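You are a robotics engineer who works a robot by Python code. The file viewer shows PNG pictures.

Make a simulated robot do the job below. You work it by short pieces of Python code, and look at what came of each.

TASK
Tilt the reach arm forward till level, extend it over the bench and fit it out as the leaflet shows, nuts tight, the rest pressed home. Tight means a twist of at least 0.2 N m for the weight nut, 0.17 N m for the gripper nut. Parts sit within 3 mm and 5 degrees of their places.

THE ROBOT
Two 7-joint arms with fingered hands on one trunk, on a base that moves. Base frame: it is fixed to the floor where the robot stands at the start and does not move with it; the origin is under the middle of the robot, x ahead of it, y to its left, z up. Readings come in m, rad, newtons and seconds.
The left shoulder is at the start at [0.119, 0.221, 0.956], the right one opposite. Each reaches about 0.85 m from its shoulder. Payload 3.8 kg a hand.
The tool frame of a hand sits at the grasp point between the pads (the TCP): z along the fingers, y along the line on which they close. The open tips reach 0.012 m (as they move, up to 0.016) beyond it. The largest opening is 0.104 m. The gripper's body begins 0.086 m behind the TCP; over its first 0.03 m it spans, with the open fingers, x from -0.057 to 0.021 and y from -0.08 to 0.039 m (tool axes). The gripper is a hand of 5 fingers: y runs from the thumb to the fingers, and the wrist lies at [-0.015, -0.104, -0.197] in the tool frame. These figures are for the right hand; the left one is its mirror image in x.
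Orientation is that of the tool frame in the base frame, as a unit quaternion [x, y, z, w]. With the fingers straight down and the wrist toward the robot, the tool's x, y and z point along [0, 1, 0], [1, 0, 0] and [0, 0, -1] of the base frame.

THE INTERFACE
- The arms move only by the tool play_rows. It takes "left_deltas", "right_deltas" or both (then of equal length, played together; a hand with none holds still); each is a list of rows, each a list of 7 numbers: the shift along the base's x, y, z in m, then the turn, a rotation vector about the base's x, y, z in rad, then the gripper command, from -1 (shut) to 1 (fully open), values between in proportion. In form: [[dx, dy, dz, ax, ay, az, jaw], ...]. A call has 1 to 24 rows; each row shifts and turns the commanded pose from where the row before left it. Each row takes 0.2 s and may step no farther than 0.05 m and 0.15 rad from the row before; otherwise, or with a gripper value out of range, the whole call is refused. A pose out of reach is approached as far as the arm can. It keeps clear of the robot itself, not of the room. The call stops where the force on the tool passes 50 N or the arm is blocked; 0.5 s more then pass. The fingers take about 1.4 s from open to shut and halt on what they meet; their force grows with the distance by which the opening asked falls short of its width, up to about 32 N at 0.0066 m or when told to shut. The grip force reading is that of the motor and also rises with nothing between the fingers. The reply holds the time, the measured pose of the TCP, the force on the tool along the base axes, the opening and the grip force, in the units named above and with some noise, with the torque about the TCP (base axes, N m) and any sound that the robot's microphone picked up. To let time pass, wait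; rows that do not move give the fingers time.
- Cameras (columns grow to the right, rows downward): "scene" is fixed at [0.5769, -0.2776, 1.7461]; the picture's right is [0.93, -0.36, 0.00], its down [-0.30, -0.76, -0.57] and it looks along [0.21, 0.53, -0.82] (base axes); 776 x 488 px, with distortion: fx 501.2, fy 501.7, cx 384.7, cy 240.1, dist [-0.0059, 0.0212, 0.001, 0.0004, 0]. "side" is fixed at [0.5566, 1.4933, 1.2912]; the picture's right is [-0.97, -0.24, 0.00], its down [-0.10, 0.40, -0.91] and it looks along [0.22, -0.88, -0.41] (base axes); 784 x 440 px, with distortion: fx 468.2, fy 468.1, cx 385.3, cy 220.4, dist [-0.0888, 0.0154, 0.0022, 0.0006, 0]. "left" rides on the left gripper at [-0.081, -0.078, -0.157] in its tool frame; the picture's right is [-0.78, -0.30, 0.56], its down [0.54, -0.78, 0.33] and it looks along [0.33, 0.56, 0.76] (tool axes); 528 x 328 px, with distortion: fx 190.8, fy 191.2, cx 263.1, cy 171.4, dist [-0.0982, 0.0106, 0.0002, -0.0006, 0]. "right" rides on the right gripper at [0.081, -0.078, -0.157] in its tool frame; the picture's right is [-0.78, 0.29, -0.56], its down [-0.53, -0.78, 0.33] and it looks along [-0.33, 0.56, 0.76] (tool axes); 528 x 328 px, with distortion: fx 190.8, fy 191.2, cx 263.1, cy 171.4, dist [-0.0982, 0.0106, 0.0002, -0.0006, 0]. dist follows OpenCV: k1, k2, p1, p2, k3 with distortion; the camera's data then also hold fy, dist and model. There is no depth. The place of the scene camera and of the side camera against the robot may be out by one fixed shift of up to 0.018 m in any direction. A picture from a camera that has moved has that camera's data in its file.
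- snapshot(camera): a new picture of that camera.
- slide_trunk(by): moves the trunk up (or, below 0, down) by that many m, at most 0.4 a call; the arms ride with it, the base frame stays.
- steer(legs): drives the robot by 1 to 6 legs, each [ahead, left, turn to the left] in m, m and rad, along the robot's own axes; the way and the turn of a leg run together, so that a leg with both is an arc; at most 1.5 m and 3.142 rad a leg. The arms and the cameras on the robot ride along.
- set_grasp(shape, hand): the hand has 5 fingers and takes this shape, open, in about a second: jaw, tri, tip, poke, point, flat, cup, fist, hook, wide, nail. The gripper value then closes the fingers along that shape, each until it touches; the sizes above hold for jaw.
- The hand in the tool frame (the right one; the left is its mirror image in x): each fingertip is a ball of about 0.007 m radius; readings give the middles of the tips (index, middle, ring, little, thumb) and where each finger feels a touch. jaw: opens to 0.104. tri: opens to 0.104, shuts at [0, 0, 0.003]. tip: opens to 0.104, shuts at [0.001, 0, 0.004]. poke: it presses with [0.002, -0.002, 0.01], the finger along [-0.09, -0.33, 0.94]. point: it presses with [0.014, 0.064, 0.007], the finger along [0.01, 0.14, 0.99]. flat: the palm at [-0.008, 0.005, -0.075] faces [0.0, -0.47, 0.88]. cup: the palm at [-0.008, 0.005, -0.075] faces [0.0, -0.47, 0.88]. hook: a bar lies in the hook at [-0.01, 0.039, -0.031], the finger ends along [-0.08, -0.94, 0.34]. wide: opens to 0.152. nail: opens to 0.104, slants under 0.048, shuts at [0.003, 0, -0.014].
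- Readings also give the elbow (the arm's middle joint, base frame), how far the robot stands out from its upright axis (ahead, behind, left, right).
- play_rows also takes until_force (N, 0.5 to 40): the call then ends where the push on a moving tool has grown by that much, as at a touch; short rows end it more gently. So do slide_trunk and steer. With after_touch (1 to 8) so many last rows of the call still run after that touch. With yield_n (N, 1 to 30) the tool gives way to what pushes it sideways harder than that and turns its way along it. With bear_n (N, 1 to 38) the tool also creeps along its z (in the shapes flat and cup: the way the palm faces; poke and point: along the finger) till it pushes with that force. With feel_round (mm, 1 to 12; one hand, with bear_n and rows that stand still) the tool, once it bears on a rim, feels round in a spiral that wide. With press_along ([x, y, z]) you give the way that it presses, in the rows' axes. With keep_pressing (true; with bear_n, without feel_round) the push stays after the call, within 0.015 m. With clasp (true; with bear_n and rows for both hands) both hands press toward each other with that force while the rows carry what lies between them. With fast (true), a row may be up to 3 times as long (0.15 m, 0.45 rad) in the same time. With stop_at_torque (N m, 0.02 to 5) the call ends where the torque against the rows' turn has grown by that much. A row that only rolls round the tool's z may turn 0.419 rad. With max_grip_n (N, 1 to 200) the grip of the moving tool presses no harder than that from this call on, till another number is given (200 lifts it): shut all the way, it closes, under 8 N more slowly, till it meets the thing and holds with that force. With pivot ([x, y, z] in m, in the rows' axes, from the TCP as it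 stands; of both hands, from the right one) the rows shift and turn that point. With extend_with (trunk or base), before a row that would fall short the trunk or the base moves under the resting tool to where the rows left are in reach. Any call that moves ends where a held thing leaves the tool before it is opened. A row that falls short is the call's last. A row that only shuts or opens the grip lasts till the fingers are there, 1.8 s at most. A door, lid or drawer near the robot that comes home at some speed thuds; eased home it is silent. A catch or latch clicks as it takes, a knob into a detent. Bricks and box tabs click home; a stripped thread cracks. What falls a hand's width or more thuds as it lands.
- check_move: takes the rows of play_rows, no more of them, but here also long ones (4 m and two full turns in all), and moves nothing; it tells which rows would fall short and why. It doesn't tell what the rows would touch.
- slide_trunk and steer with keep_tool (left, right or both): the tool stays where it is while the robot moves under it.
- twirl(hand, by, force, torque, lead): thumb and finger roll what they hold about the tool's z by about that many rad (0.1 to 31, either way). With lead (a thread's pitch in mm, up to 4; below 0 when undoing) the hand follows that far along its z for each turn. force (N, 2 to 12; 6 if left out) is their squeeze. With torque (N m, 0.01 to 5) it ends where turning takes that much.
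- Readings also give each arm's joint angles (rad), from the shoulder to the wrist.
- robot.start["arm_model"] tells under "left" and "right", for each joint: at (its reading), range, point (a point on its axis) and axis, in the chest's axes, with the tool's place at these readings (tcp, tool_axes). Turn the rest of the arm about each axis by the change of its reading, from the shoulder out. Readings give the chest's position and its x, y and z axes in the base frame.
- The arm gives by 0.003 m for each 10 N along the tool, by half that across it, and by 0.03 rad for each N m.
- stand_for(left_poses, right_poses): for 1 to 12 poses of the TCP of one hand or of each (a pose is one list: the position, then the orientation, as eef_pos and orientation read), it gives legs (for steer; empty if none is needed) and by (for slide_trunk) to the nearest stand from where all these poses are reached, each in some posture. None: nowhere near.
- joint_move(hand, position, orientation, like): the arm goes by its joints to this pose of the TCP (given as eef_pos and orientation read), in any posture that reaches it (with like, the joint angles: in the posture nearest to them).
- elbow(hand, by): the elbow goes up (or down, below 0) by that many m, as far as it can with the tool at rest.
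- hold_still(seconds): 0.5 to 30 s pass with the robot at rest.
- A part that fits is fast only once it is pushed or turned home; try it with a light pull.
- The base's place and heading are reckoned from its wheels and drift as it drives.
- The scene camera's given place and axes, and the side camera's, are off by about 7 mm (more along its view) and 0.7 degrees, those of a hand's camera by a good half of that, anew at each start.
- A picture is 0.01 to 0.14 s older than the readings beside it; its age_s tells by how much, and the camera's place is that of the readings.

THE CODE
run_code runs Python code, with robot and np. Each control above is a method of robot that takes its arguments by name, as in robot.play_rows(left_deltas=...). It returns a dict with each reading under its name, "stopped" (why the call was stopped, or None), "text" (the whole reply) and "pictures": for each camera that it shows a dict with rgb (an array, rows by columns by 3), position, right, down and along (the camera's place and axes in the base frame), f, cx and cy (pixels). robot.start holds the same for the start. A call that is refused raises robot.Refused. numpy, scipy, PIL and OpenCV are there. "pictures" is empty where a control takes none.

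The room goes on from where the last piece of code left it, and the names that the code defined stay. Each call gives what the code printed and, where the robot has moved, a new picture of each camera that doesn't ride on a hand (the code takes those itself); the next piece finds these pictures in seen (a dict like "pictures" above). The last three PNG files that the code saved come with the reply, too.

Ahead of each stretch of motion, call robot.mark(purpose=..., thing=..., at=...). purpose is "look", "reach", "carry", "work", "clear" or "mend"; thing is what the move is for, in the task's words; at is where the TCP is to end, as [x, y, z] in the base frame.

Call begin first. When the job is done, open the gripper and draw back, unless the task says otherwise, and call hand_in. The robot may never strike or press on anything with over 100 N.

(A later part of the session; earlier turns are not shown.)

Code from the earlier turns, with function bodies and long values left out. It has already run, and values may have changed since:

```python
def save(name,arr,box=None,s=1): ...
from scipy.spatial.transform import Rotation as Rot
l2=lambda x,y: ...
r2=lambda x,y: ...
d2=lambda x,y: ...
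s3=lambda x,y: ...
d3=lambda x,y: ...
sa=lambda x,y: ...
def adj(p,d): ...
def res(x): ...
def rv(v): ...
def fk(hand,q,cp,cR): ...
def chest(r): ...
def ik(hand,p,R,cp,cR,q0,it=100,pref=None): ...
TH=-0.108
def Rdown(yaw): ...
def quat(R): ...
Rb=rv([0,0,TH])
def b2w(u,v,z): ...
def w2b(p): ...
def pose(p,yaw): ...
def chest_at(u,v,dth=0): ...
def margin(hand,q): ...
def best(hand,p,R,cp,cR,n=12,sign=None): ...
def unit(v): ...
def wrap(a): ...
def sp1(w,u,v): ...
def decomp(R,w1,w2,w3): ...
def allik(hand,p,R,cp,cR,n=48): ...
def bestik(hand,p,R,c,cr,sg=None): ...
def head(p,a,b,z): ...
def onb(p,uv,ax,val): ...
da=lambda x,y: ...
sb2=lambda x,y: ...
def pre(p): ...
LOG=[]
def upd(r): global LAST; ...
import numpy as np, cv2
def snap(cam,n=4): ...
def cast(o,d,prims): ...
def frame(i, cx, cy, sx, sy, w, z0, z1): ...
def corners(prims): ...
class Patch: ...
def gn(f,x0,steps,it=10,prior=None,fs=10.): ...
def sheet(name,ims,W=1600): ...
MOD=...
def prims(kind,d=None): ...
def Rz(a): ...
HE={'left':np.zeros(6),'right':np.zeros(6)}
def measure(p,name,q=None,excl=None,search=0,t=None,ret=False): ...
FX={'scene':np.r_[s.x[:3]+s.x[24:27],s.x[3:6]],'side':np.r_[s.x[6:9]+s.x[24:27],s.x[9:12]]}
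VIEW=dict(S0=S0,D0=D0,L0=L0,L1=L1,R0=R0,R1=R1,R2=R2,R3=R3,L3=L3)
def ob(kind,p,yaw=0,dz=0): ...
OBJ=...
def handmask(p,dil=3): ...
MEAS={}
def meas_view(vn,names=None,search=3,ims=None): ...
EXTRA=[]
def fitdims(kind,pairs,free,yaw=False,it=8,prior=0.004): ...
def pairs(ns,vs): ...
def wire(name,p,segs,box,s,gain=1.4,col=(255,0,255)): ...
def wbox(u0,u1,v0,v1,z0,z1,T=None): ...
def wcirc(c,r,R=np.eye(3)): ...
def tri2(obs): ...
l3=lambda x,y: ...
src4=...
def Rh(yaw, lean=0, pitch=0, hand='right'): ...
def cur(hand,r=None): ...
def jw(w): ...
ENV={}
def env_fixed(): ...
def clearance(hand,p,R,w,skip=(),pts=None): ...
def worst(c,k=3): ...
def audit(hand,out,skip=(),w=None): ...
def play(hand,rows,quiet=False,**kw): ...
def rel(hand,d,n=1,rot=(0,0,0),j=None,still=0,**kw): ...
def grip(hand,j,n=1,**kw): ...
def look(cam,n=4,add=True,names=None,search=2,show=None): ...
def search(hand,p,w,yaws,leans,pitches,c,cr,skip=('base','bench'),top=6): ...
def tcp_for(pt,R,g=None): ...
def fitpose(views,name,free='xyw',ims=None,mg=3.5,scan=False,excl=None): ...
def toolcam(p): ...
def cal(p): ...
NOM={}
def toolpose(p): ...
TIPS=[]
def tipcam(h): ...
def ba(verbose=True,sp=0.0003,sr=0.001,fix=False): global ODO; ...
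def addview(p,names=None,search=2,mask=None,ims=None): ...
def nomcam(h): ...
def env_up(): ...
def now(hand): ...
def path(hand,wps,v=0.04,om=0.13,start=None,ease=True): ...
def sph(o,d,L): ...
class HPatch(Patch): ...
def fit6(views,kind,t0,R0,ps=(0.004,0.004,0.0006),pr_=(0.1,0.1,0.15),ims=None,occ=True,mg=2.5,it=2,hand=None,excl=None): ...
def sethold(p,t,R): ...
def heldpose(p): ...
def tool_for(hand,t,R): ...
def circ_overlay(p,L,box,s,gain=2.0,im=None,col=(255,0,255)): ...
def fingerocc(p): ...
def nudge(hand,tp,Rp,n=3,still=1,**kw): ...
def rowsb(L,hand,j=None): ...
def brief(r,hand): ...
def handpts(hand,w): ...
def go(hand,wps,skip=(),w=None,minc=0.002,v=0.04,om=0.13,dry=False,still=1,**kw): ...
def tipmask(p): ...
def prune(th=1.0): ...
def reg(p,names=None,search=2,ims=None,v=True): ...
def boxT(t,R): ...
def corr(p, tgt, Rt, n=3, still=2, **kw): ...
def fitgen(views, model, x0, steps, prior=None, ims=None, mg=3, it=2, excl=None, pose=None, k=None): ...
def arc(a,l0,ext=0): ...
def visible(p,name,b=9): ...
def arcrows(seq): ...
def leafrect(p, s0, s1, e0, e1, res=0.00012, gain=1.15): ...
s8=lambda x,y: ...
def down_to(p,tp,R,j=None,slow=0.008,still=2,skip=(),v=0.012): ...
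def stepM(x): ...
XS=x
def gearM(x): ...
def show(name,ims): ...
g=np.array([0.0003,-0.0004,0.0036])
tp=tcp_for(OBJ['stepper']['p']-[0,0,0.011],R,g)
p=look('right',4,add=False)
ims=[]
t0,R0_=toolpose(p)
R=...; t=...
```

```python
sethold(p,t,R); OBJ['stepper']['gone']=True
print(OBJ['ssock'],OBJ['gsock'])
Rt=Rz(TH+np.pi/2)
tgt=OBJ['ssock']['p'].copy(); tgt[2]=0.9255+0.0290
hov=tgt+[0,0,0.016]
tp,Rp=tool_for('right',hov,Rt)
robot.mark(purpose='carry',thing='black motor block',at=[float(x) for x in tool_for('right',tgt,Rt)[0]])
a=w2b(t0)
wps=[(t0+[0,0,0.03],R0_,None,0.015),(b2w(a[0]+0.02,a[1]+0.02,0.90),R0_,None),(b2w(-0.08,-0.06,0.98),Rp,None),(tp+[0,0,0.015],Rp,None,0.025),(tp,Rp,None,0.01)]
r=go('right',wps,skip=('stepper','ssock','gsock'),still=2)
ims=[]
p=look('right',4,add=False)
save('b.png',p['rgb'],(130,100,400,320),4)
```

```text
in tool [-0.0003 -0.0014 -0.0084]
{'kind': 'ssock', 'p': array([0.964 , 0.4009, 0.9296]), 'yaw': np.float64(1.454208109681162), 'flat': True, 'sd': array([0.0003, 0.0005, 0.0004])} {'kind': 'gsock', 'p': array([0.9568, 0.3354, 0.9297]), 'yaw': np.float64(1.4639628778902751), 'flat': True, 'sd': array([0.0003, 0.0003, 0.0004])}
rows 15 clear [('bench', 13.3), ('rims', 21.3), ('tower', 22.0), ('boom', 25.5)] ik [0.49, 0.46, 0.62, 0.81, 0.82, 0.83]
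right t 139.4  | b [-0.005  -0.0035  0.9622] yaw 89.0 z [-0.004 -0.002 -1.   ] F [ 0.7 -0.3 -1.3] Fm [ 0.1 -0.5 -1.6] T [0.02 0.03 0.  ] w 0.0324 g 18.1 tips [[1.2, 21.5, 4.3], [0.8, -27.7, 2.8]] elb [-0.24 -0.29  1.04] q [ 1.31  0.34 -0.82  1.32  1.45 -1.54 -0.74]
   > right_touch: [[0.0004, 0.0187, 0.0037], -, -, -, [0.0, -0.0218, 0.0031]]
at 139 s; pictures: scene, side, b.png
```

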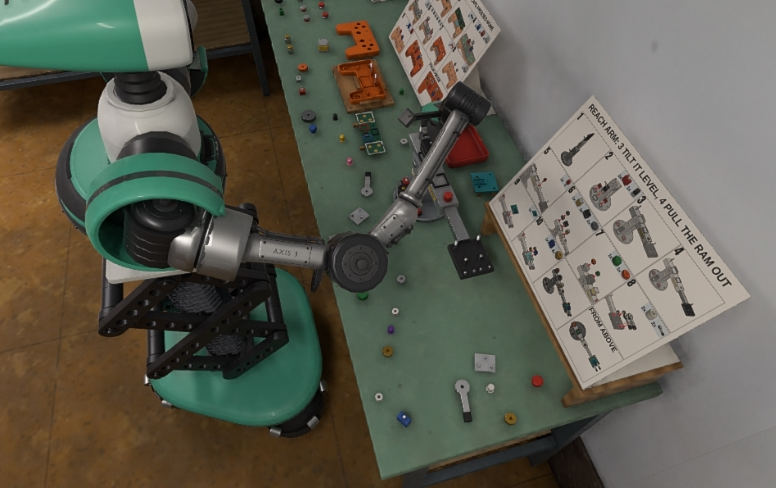

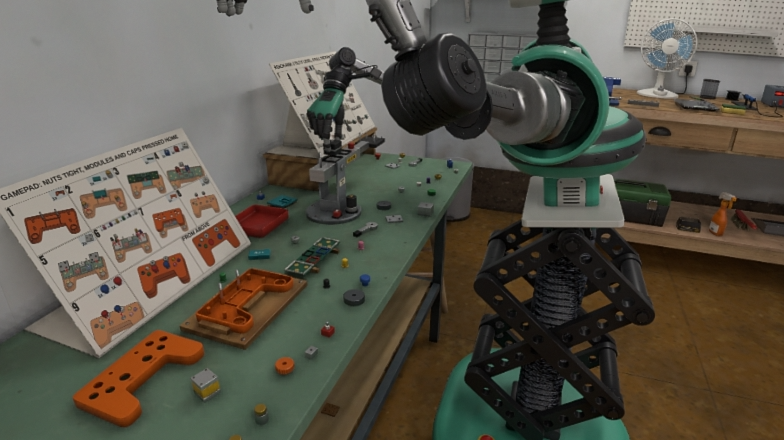

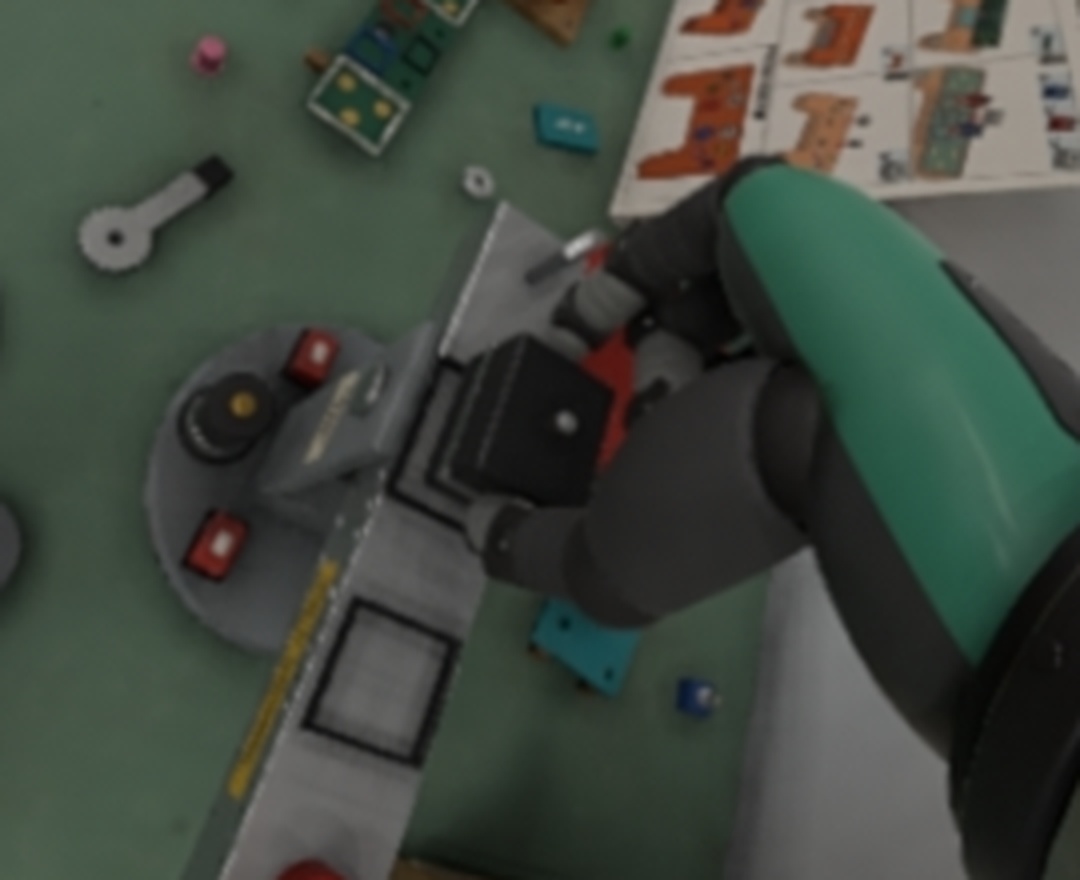

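```python
ims=[]
reg(p,['gsock','sw1','sw2','pink','weight1'],ims=ims)
t,R=heldpose(p)
print(w2b(t))
t,R=fit6([p],'stepper',t,R,ps=(0.001,0.001,0.0001),pr_=(0.03,0.03,0.05),ims=ims)
print('tgt',w2b(tgt))
pc=cal(p)
def boxsegs(c,R,L,Wd,z0,z1):
    P=[c+R@np.array([sx*L/2,sy*Wd/2,z]) for z in (z0,z1) for sx,sy in ((1,1),(1,-1),(-1,-1),(-1,1))]
    return [(P[i],P[(i+1)%4]) for i in range(4)]+[(P[4+i],P[4+(i+1)%4]) for i in range(4)]+[(P[i],P[i+4]) for i in range(4)]
so=OBJ['ssock']
segs=boxsegs(t,R,0.0385,0.032,0,-0.029)+boxsegs(so['p'],Rz(so['yaw']),0.0413+0.0018,0.0362+0.0018,0,0)
wire('b.png',pc,segs,(215,165,300,245),12,1.8)
sheet('a.png',ims)
save('c.png',np.clip(p['rgb']*1.8,0,255),(215,165,300,245),12)
```

```text
R56 dp [-0.  -1.1  0.2 -0.4  0.1 -0.2] [('gsock', 0.01), ('sw1', 0.42), ('sw2', 0.21), ('pink', 0.17), ('weight1', 0.1)] dropped []
[-0.0039 -0.0062  0.9721]
stepper at [-0.003  -0.0058  0.9718] yaw 90.6 tilt(u,v) [2.7 1.2] rms 5.8 sd [0.13 0.14 0.18] [0.5 0.4 0.4]
tgt [-0.0035 -0.0055  0.9545]
at 139 s; pictures: b.png, a.png, c.png
```

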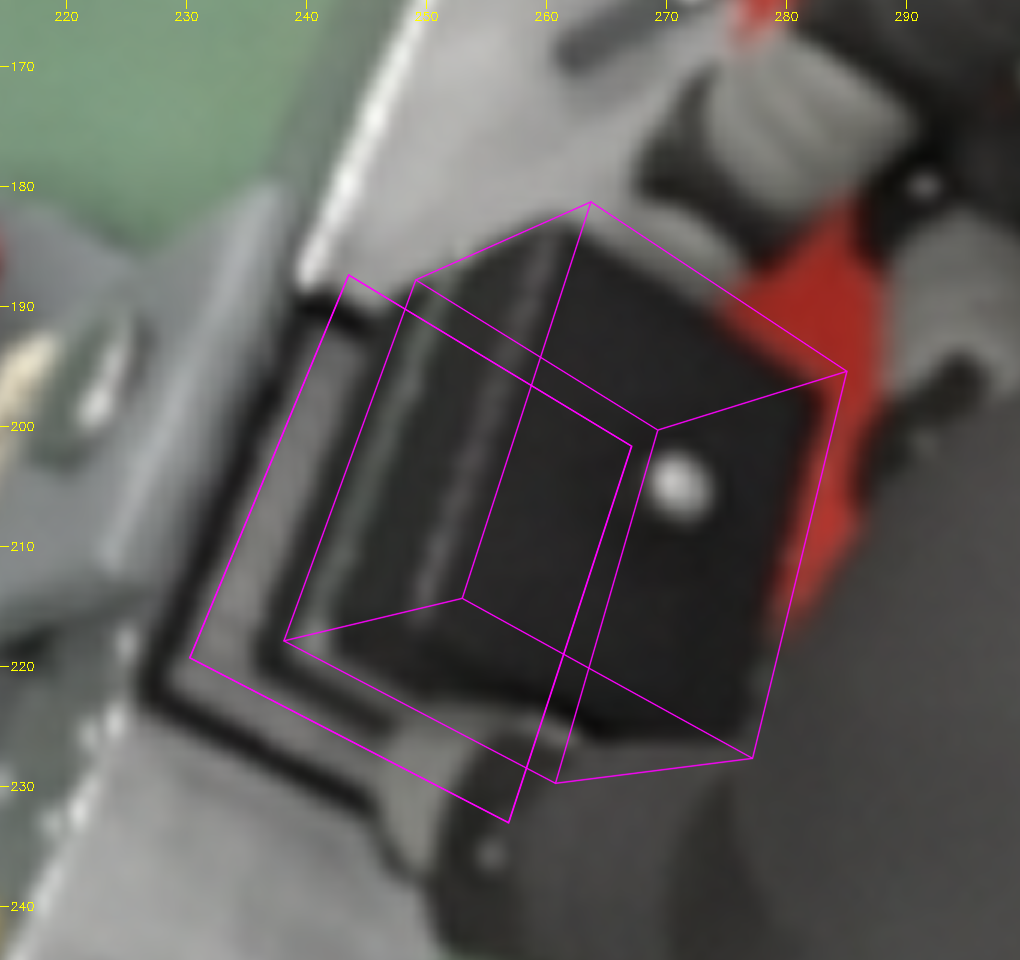

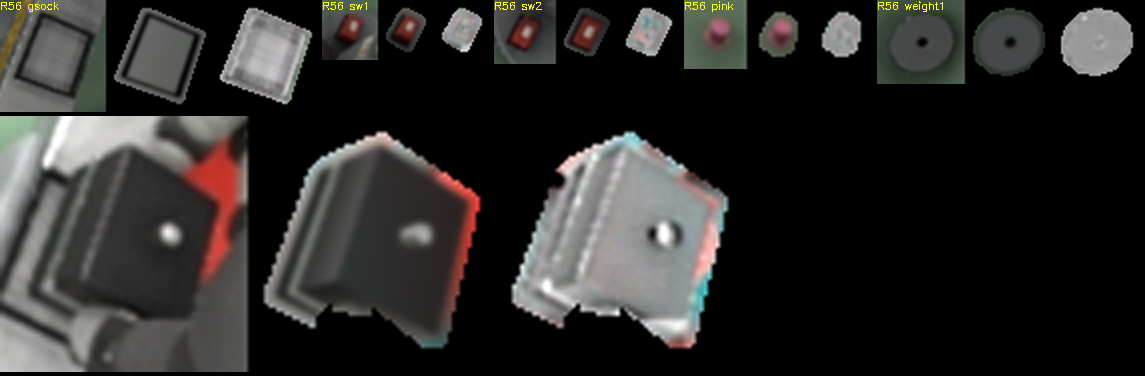

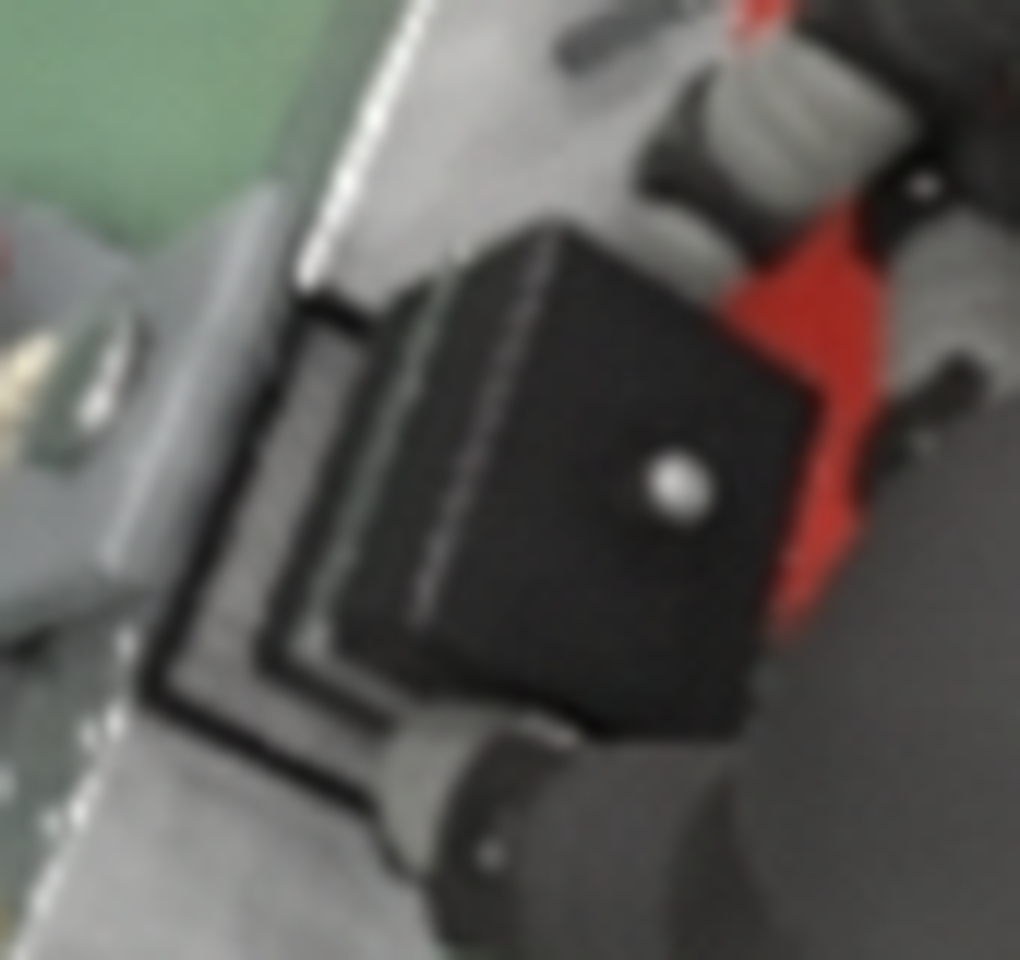

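```python
t,R=heldpose(p)
segs=boxsegs(t,R,0.0385,0.032,0,-0.029)+boxsegs(so['p'],Rz(so['yaw']),0.0413+0.0018,0.0362+0.0018,0,0)
wire('b.png',p,segs,(215,165,300,245),12,1.8)
print(XS, prims('ssock'))
```

```text
[-0.1879 -0.1629  0.8088  1.7597  0.0385  0.032   0.0292  0.0063  0.0197] [('box', 0, np.float64(-0.021580782918382193), 0, np.float64(0.001845328710426436), np.float64(0.03988558887602569), np.float64(-0.003860124343831634), 0, 1), ('box', 0, np.float64(0.021580782918382193), 0, np.float64(0.001845328710426436), np.float64(0.03988558887602569), np.float64(-0.003860124343831634), 0, 1), ('box', 0, 0, np.float64(-0.019020130082799624), np.float64(0.04131623712633795), np.float64(0.001845328710426436), np.float64(-0.003860124343831634), 0, 1), ('box', 0, 0, np.float64(0.019020130082799624), np.float64(0.04131623712633795), np.float64(0.001845328710426436), np.float64(-0.003860124343831634), 0, 1)]
at 139 s; pictures: b.png
```

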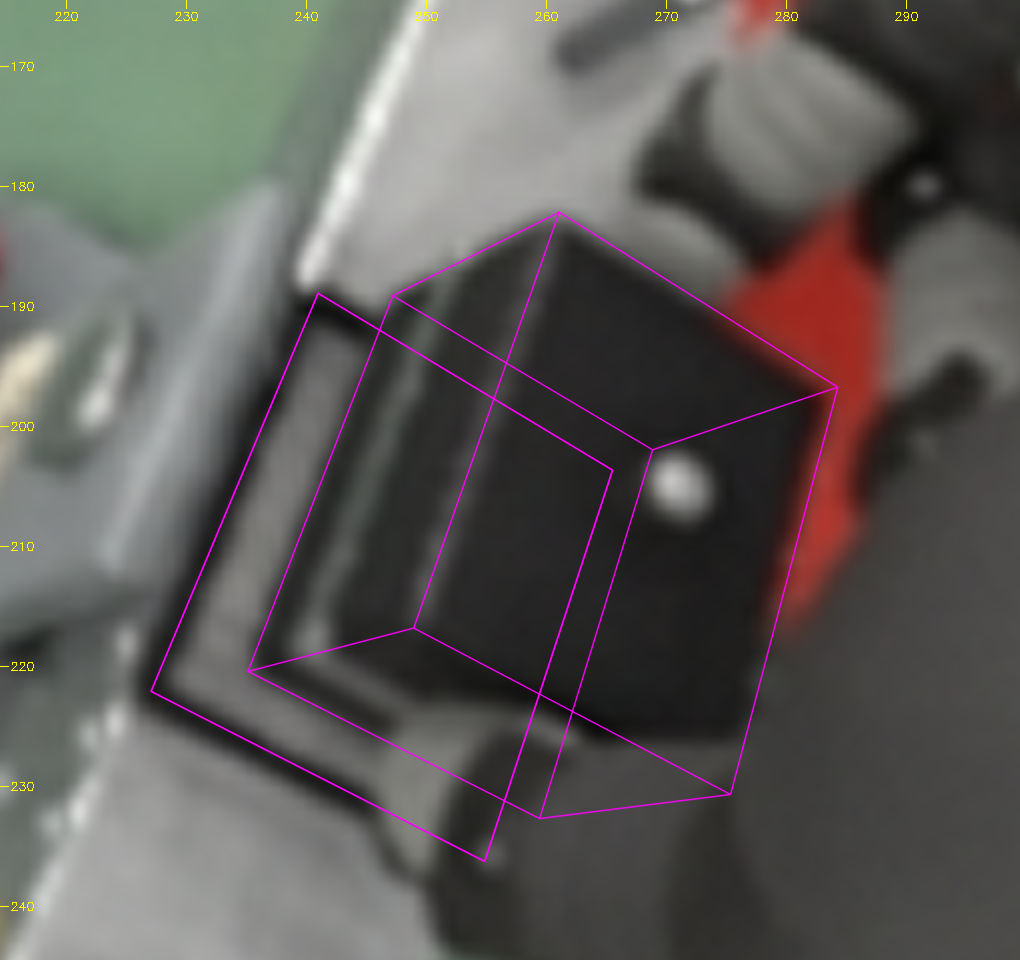

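```python
tgt=OBJ['ssock']['p'].copy(); tgt[2]=0.9255+0.0290
Rt=Rz(TH+np.radians(89.8))
r=corr(p,tgt+[0,0,0.0075],Rt,n=2,still=1)
p=look('right',4,add=False); reg(p,['gsock','sw1','sw2','pink','weight1'])
t,R=heldpose(p); print(w2b(t),w2b(tgt))
segs=boxsegs(t,R,0.0385,0.032,0,-0.029)+boxsegs(so['p'],Rz(so['yaw']),0.0413+0.0018,0.0362+0.0018,0,0)
wire('b.png',p,segs,(215,165,300,245),12,1.8)
save('c.png',np.clip(p['rgb']*1.8,0,255),(215,165,300,245),12)
```

```text
corr [  0.4   0.6 -10.2] [-0.2 -0.2 -0.5]
right t 140.3  | b [-0.0059 -0.0039  0.9512] yaw 88.3 z [-0.006 -0.01  -1.   ] F [ 0.8  0.4 -0.7]  T [-0.01  0.04  0.03] w 0.0324 g 17.9 tips [[1.2, 21.5, 4.3], [0.8, -27.7, 2.8]] elb [-0.24 -0.29  1.04] q [ 1.31  0.35 -0.86  1.32  1.46 -1.51 -0.74]
   > right_touch: [[0.0, 0.0186, 0.0039], -, -, -, [0.0001, -0.0223, 0.004]]
R57 dp [ 0.1  0.   0.6  0.3  0.  -0.6] [('gsock', 0.06), ('sw1', 0.05), ('sw2', 0.06), ('pink', 0.44), ('weight1', 0.22)] dropped []
[-0.0038 -0.0058  0.961 ] [-0.0035 -0.0055  0.9545]
at 140 s; pictures: scene, side, b.png, c.png
```

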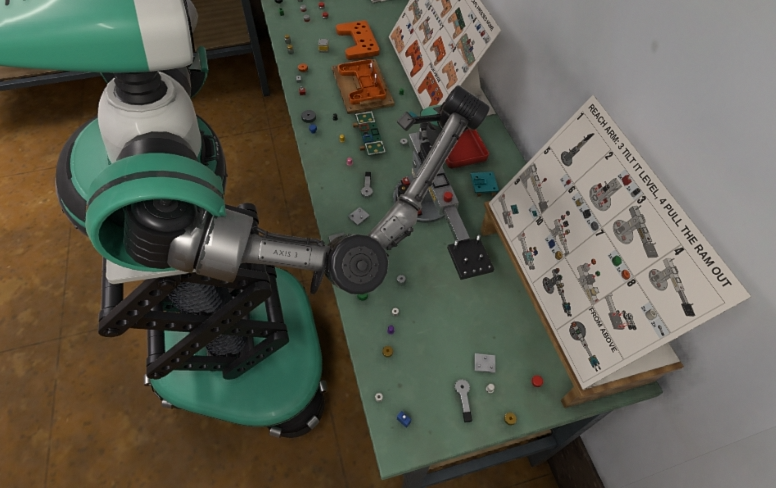

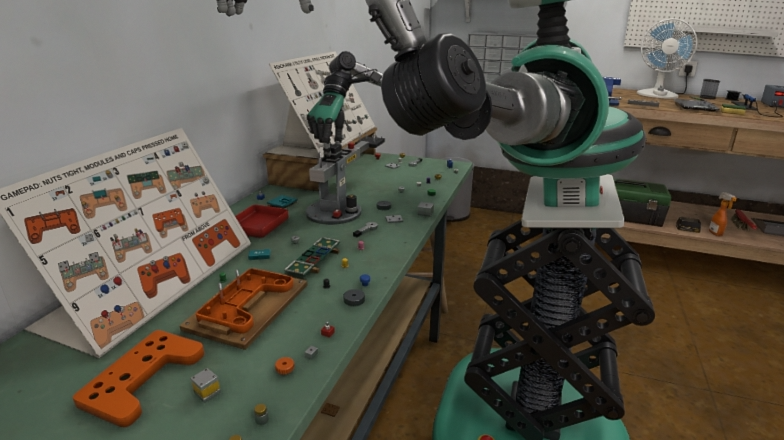

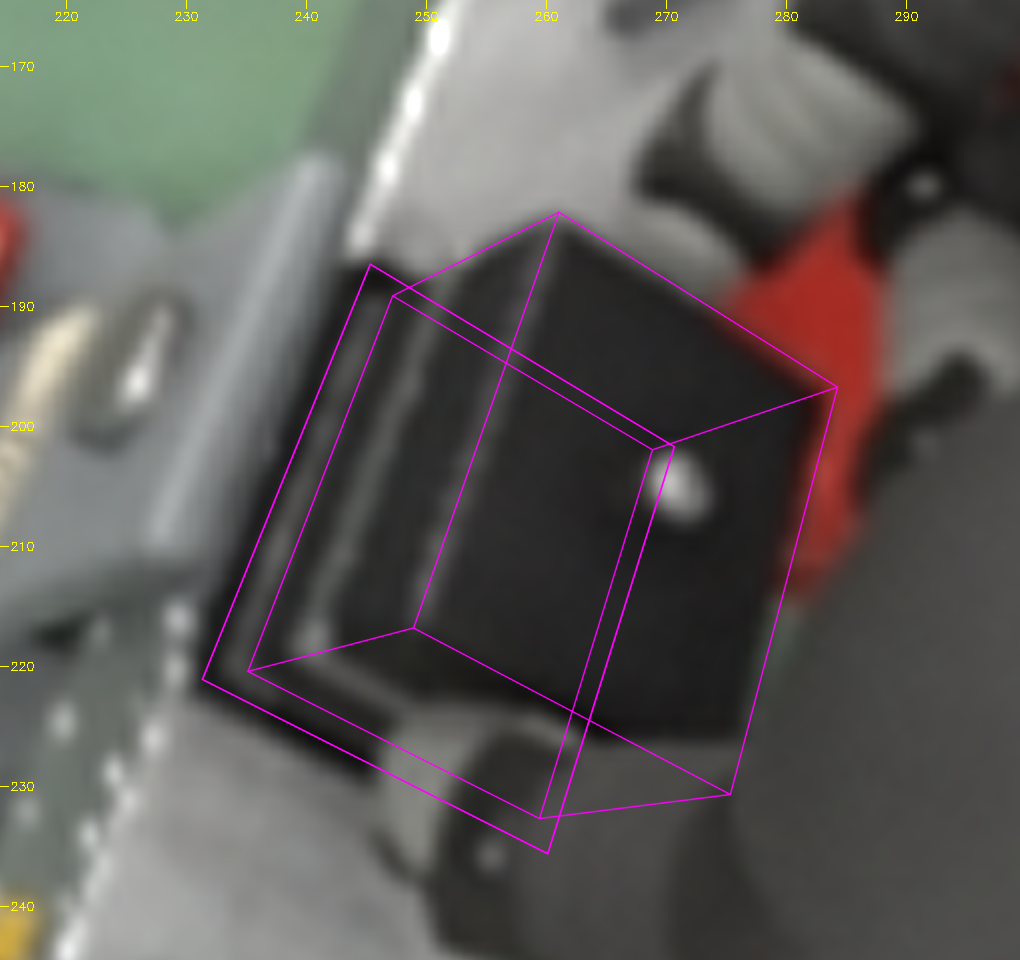

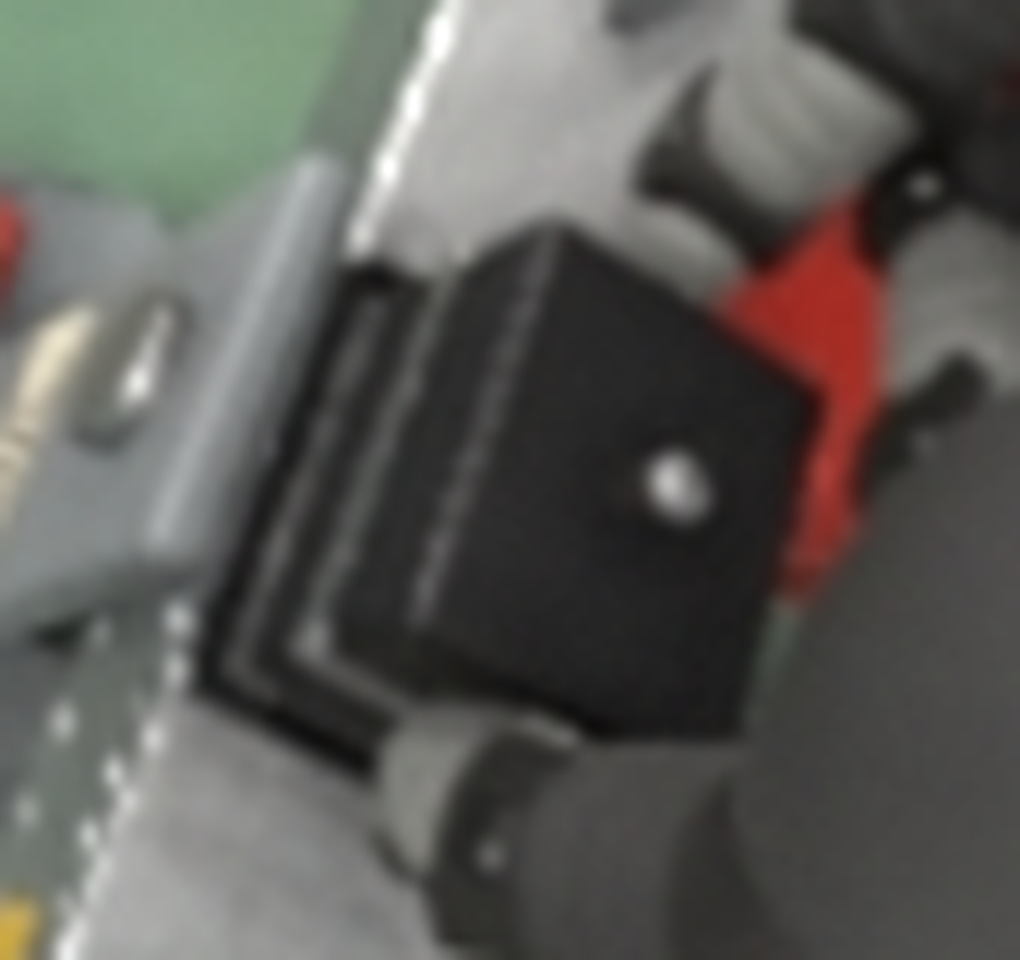

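```python
robot.mark(purpose='work',thing='black motor block',at=[float(x) for x in tool_for('right',tgt,Rt)[0]])
z0=t[2]
r=play('right',rowsb([[0.0001,0.0001,-0.002]]*2+[[0,0,-0.0015]]*7,'right'),until_force=8)
p=look('right',4,add=False); reg(p,['gsock','sw1','sw2','pink','weight1'])
t,R=heldpose(p); print(w2b(t),w2b(tgt))
segs=boxsegs(t,R,0.0385,0.032,0,-0.029)+boxsegs(so['p'],Rz(so['yaw']),0.0413+0.0018,0.0362+0.0018,0,0)
wire('b.png',p,segs,(215,165,300,245),12,1.8)
save('c.png',np.clip(p['rgb']*1.8,0,255),(215,165,300,245),12)
```

```text
right t 142.4 STOP stopped in row 8 (right hand): the force on the tool changed by as much as was asked; the  | b [-0.0047 -0.0027  0.9454] yaw 88.5 z [-0.002 -0.006 -1.   ] F [-0.7  0.2  0.3]  T [ 0.04 -0.02  0.1 ] w 0.0315 g 18.3 tips [[0.5, 20.9, 4.7], [-0.6, -27.1, 3.2]] elb [-0.24 -0.29  1.04] q [ 1.3   0.35 -0.86  1.32  1.45 -1.5  -0.75]
   > right_touch: [[-0.0007, 0.0182, 0.0037], -, -, -, [-0.0005, -0.0216, 0.0032]]
   > heard: snap
R58 dp [ 0.   0.5  0.2  0.2  0.1 -0.4] [('gsock', 0.07), ('sw1', 0.11), ('sw2', 0.15), ('pink', 0.13), ('weight1', 0.2)] dropped []
[-0.0036 -0.0048  0.9543] [-0.0035 -0.0055  0.9545]
at 142 s; pictures: scene, side, b.png, c.png
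```

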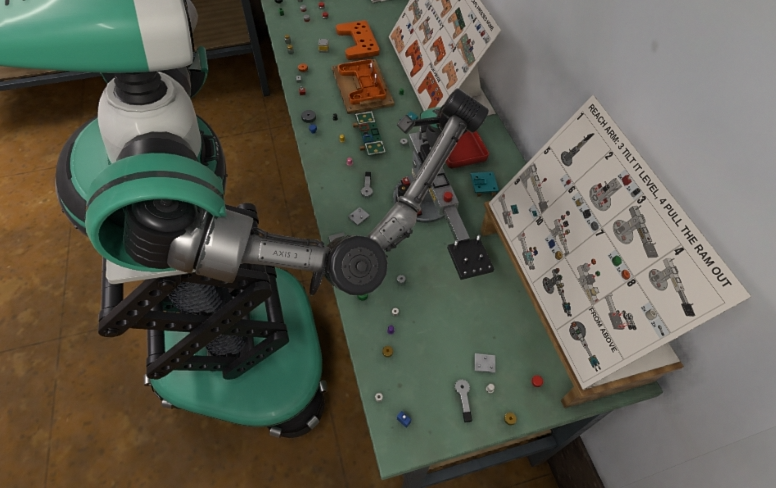

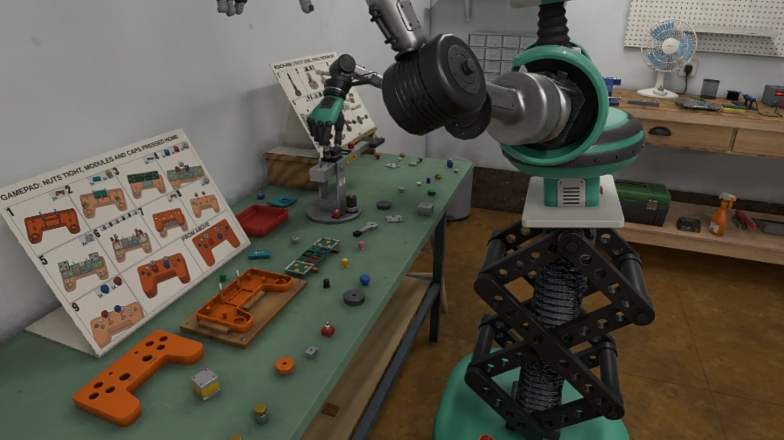

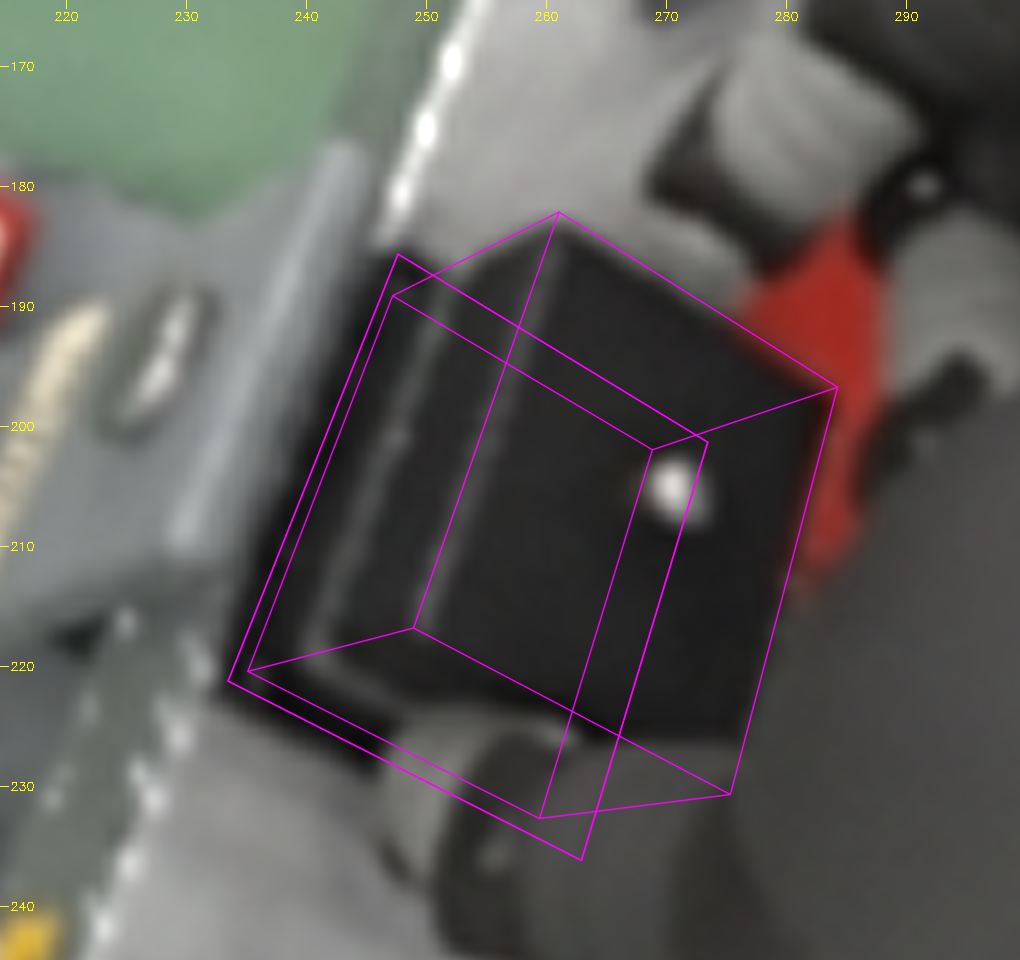

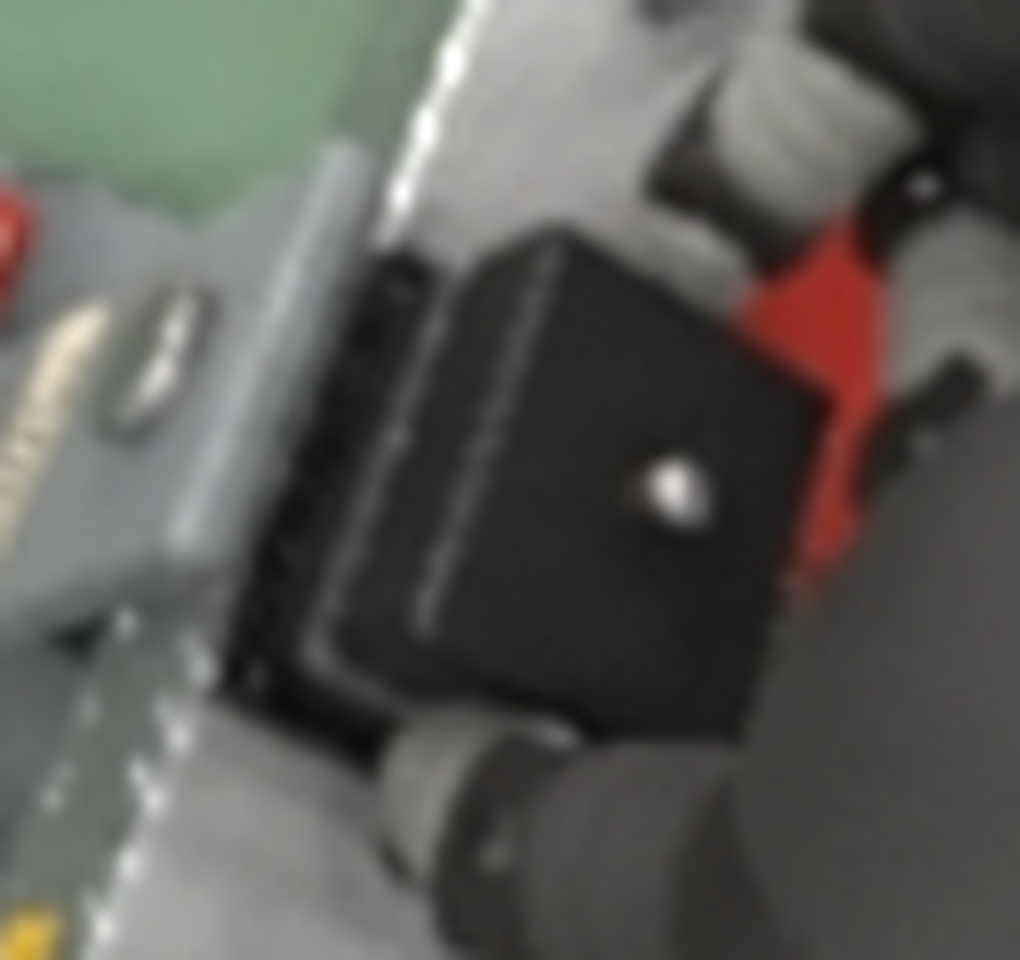

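```python
r=play('right',rowsb([[0,0,0.0015]]*2+[[0,0,0]]*3,'right'))
p=look('right',4,add=False); reg(p,['gsock','sw1','sw2','pink','weight1'])
t,R=heldpose(p); print(w2b(t),w2b(tgt))
```

```text
right t 143.5  | b [-0.0045 -0.0027  0.9457] yaw 88.5 z [-0.004 -0.006 -1.   ] F [-2.3 -1.1 -3.9] Fm [-1.2 -0.5 -3.8] T [0.03 0.   0.11] w 0.0315 g 18.1 tips [[0.5, 20.9, 4.7], [-0.7, -27.1, 3.7]] elb [-0.24 -0.29  1.04] q [ 1.3   0.35 -0.86  1.32  1.45 -1.5  -0.75]
   > right_touch: [[-0.0014, 0.0187, 0.0033], -, -, -, [0.0, -0.0224, 0.0025]]
R59 dp [-0.   0.5  0.3  0.4  0.  -0.3] [('gsock', 0.02), ('sw1', 0.1), ('sw2', 0.09), ('pink', 0.1), ('weight1', 0.09)] dropped []
[-0.0035 -0.0048  0.9547] [-0.0035 -0.0055  0.9545]
at 144 s; pictures: scene, side
```

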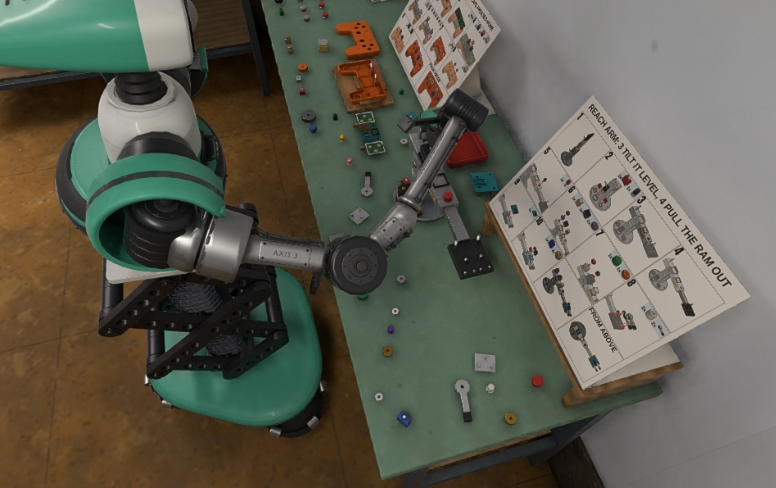

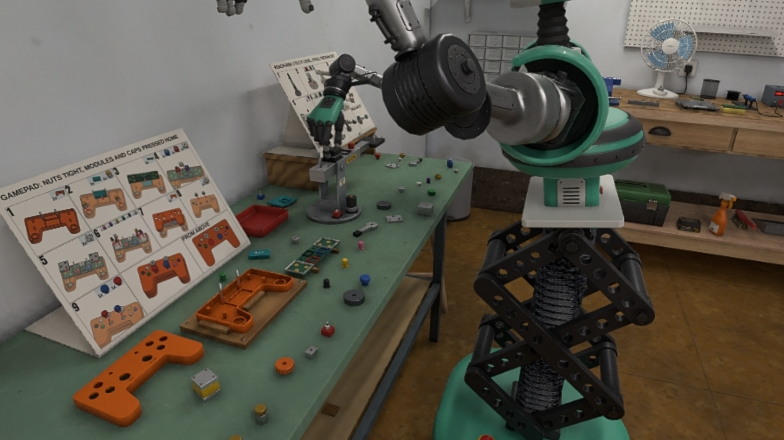

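```python
print(src4); print(list(VIEW.keys())); print(TIPS); print(NOM); print(HE,FX,EXTRA)
import dis
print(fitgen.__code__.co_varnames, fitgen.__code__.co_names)
print(stepM(XS))
```

```text
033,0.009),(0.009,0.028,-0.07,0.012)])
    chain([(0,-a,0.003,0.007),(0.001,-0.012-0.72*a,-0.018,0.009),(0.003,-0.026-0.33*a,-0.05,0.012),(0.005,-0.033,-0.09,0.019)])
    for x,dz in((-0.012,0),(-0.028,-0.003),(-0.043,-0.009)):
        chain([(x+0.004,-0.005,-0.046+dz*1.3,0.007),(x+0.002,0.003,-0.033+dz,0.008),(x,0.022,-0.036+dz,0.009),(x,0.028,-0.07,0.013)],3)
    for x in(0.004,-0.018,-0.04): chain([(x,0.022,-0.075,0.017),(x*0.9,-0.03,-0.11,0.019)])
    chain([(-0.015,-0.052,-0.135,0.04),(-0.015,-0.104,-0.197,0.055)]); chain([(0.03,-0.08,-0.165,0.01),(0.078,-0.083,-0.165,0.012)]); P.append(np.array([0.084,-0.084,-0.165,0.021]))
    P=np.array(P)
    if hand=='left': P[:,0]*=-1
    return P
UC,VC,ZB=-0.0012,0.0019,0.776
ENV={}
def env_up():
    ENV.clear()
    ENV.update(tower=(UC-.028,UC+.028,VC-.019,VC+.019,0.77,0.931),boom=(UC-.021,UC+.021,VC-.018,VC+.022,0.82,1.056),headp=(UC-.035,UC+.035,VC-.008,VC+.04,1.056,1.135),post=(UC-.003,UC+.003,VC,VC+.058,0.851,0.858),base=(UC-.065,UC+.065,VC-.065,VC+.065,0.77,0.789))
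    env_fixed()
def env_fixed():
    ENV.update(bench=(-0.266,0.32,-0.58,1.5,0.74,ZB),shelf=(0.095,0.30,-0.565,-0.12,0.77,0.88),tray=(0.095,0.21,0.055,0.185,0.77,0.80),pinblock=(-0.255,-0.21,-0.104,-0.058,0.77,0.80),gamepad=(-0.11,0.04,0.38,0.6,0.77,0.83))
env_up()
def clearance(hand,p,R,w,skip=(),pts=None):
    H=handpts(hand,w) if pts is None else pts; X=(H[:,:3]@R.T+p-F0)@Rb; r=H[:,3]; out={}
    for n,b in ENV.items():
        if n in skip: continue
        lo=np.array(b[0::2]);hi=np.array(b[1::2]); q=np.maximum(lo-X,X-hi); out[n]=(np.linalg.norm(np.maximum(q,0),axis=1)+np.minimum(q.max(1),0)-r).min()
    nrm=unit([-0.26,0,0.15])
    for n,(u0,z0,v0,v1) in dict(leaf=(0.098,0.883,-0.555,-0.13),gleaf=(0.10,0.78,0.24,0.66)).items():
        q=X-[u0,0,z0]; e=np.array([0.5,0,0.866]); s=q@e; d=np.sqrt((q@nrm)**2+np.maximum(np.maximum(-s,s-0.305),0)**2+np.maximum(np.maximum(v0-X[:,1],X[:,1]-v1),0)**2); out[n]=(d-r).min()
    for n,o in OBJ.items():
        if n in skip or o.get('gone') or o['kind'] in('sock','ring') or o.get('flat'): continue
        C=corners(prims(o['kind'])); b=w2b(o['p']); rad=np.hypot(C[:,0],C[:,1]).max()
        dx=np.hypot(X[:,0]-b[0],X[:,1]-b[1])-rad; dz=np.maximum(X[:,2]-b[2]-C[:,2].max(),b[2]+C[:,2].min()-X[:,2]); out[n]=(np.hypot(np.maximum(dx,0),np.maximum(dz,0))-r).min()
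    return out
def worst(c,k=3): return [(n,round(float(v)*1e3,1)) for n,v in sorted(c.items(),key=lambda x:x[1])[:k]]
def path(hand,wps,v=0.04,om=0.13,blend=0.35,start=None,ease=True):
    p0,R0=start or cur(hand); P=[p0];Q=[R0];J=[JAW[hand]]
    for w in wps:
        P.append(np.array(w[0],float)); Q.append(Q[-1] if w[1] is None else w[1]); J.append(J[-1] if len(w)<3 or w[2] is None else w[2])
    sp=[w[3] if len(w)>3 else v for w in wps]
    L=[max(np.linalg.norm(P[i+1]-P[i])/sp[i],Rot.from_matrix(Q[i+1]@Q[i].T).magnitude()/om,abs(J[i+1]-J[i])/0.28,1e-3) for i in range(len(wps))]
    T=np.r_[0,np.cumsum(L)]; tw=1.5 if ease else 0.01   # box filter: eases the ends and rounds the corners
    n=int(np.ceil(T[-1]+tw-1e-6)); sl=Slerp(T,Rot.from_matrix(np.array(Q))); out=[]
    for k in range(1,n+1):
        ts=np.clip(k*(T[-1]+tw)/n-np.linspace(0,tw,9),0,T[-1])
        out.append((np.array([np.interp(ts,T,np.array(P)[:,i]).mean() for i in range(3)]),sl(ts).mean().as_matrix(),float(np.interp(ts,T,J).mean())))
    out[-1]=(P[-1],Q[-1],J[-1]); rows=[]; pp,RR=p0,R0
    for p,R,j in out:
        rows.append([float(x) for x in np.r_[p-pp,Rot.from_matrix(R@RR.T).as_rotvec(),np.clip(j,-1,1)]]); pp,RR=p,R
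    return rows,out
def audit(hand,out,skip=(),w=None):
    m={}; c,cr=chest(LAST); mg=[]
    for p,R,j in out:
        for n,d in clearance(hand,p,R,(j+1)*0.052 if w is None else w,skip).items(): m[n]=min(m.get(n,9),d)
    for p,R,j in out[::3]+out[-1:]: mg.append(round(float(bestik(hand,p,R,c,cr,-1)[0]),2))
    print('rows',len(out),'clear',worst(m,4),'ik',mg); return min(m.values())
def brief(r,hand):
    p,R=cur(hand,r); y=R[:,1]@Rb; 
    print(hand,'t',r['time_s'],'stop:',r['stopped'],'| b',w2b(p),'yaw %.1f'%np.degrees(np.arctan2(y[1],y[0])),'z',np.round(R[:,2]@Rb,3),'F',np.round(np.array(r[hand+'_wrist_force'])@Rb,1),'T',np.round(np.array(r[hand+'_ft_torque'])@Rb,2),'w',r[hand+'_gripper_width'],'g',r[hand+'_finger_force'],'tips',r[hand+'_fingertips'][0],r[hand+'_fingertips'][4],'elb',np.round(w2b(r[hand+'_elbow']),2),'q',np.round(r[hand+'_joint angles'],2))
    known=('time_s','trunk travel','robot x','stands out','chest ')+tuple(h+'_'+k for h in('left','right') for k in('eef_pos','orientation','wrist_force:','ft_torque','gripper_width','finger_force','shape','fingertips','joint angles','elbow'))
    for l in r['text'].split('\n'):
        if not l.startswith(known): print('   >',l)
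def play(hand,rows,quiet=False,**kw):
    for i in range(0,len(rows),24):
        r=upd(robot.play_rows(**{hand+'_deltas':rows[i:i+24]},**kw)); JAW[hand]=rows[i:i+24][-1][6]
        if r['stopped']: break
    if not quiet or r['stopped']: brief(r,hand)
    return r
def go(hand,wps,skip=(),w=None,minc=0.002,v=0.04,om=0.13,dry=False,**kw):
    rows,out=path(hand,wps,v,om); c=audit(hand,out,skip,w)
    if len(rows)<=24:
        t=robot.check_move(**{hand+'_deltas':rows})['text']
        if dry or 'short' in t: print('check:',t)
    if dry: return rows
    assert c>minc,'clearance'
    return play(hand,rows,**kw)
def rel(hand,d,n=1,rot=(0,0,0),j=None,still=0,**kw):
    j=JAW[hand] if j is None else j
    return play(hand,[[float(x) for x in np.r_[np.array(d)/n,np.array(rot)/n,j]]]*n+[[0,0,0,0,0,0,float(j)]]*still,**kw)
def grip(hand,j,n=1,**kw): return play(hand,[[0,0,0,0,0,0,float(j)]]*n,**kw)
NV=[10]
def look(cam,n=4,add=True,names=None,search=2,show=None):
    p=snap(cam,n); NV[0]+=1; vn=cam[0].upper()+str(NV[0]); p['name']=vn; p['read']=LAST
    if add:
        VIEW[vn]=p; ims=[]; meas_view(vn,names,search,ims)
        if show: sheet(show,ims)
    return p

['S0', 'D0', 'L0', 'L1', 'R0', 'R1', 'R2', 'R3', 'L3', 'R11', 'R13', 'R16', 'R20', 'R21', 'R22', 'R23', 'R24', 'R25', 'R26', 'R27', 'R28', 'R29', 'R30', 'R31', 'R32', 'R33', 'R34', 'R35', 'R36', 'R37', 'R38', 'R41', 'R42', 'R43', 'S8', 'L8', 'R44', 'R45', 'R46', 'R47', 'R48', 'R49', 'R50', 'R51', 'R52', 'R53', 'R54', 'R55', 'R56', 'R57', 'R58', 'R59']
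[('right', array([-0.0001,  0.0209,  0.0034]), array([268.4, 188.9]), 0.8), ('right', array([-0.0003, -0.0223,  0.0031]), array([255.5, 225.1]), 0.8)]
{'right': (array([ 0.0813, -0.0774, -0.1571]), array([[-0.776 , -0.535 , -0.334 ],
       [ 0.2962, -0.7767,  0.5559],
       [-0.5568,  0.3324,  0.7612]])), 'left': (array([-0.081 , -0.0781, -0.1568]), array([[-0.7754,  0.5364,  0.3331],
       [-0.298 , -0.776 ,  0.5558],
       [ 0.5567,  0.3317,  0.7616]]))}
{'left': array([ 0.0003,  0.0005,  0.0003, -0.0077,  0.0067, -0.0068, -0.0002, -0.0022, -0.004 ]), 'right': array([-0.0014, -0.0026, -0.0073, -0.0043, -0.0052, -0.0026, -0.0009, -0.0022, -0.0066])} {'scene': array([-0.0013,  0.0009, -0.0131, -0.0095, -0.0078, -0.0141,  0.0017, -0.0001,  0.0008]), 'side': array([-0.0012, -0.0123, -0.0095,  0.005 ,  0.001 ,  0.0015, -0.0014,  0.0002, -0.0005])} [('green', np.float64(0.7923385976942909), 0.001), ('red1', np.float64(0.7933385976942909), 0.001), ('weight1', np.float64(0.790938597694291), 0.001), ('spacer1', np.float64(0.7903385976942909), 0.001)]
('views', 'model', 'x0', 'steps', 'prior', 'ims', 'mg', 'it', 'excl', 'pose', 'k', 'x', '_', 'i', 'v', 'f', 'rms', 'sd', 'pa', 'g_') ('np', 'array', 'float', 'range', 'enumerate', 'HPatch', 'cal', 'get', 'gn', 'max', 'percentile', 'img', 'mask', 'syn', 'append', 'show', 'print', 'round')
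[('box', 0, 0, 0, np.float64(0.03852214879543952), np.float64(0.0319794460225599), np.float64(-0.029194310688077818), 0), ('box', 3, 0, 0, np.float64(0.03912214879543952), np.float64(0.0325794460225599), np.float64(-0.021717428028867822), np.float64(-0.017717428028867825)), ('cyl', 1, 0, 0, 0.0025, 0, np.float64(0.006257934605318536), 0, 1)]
at 144 s; pictures: none, as the robot has not moved
```

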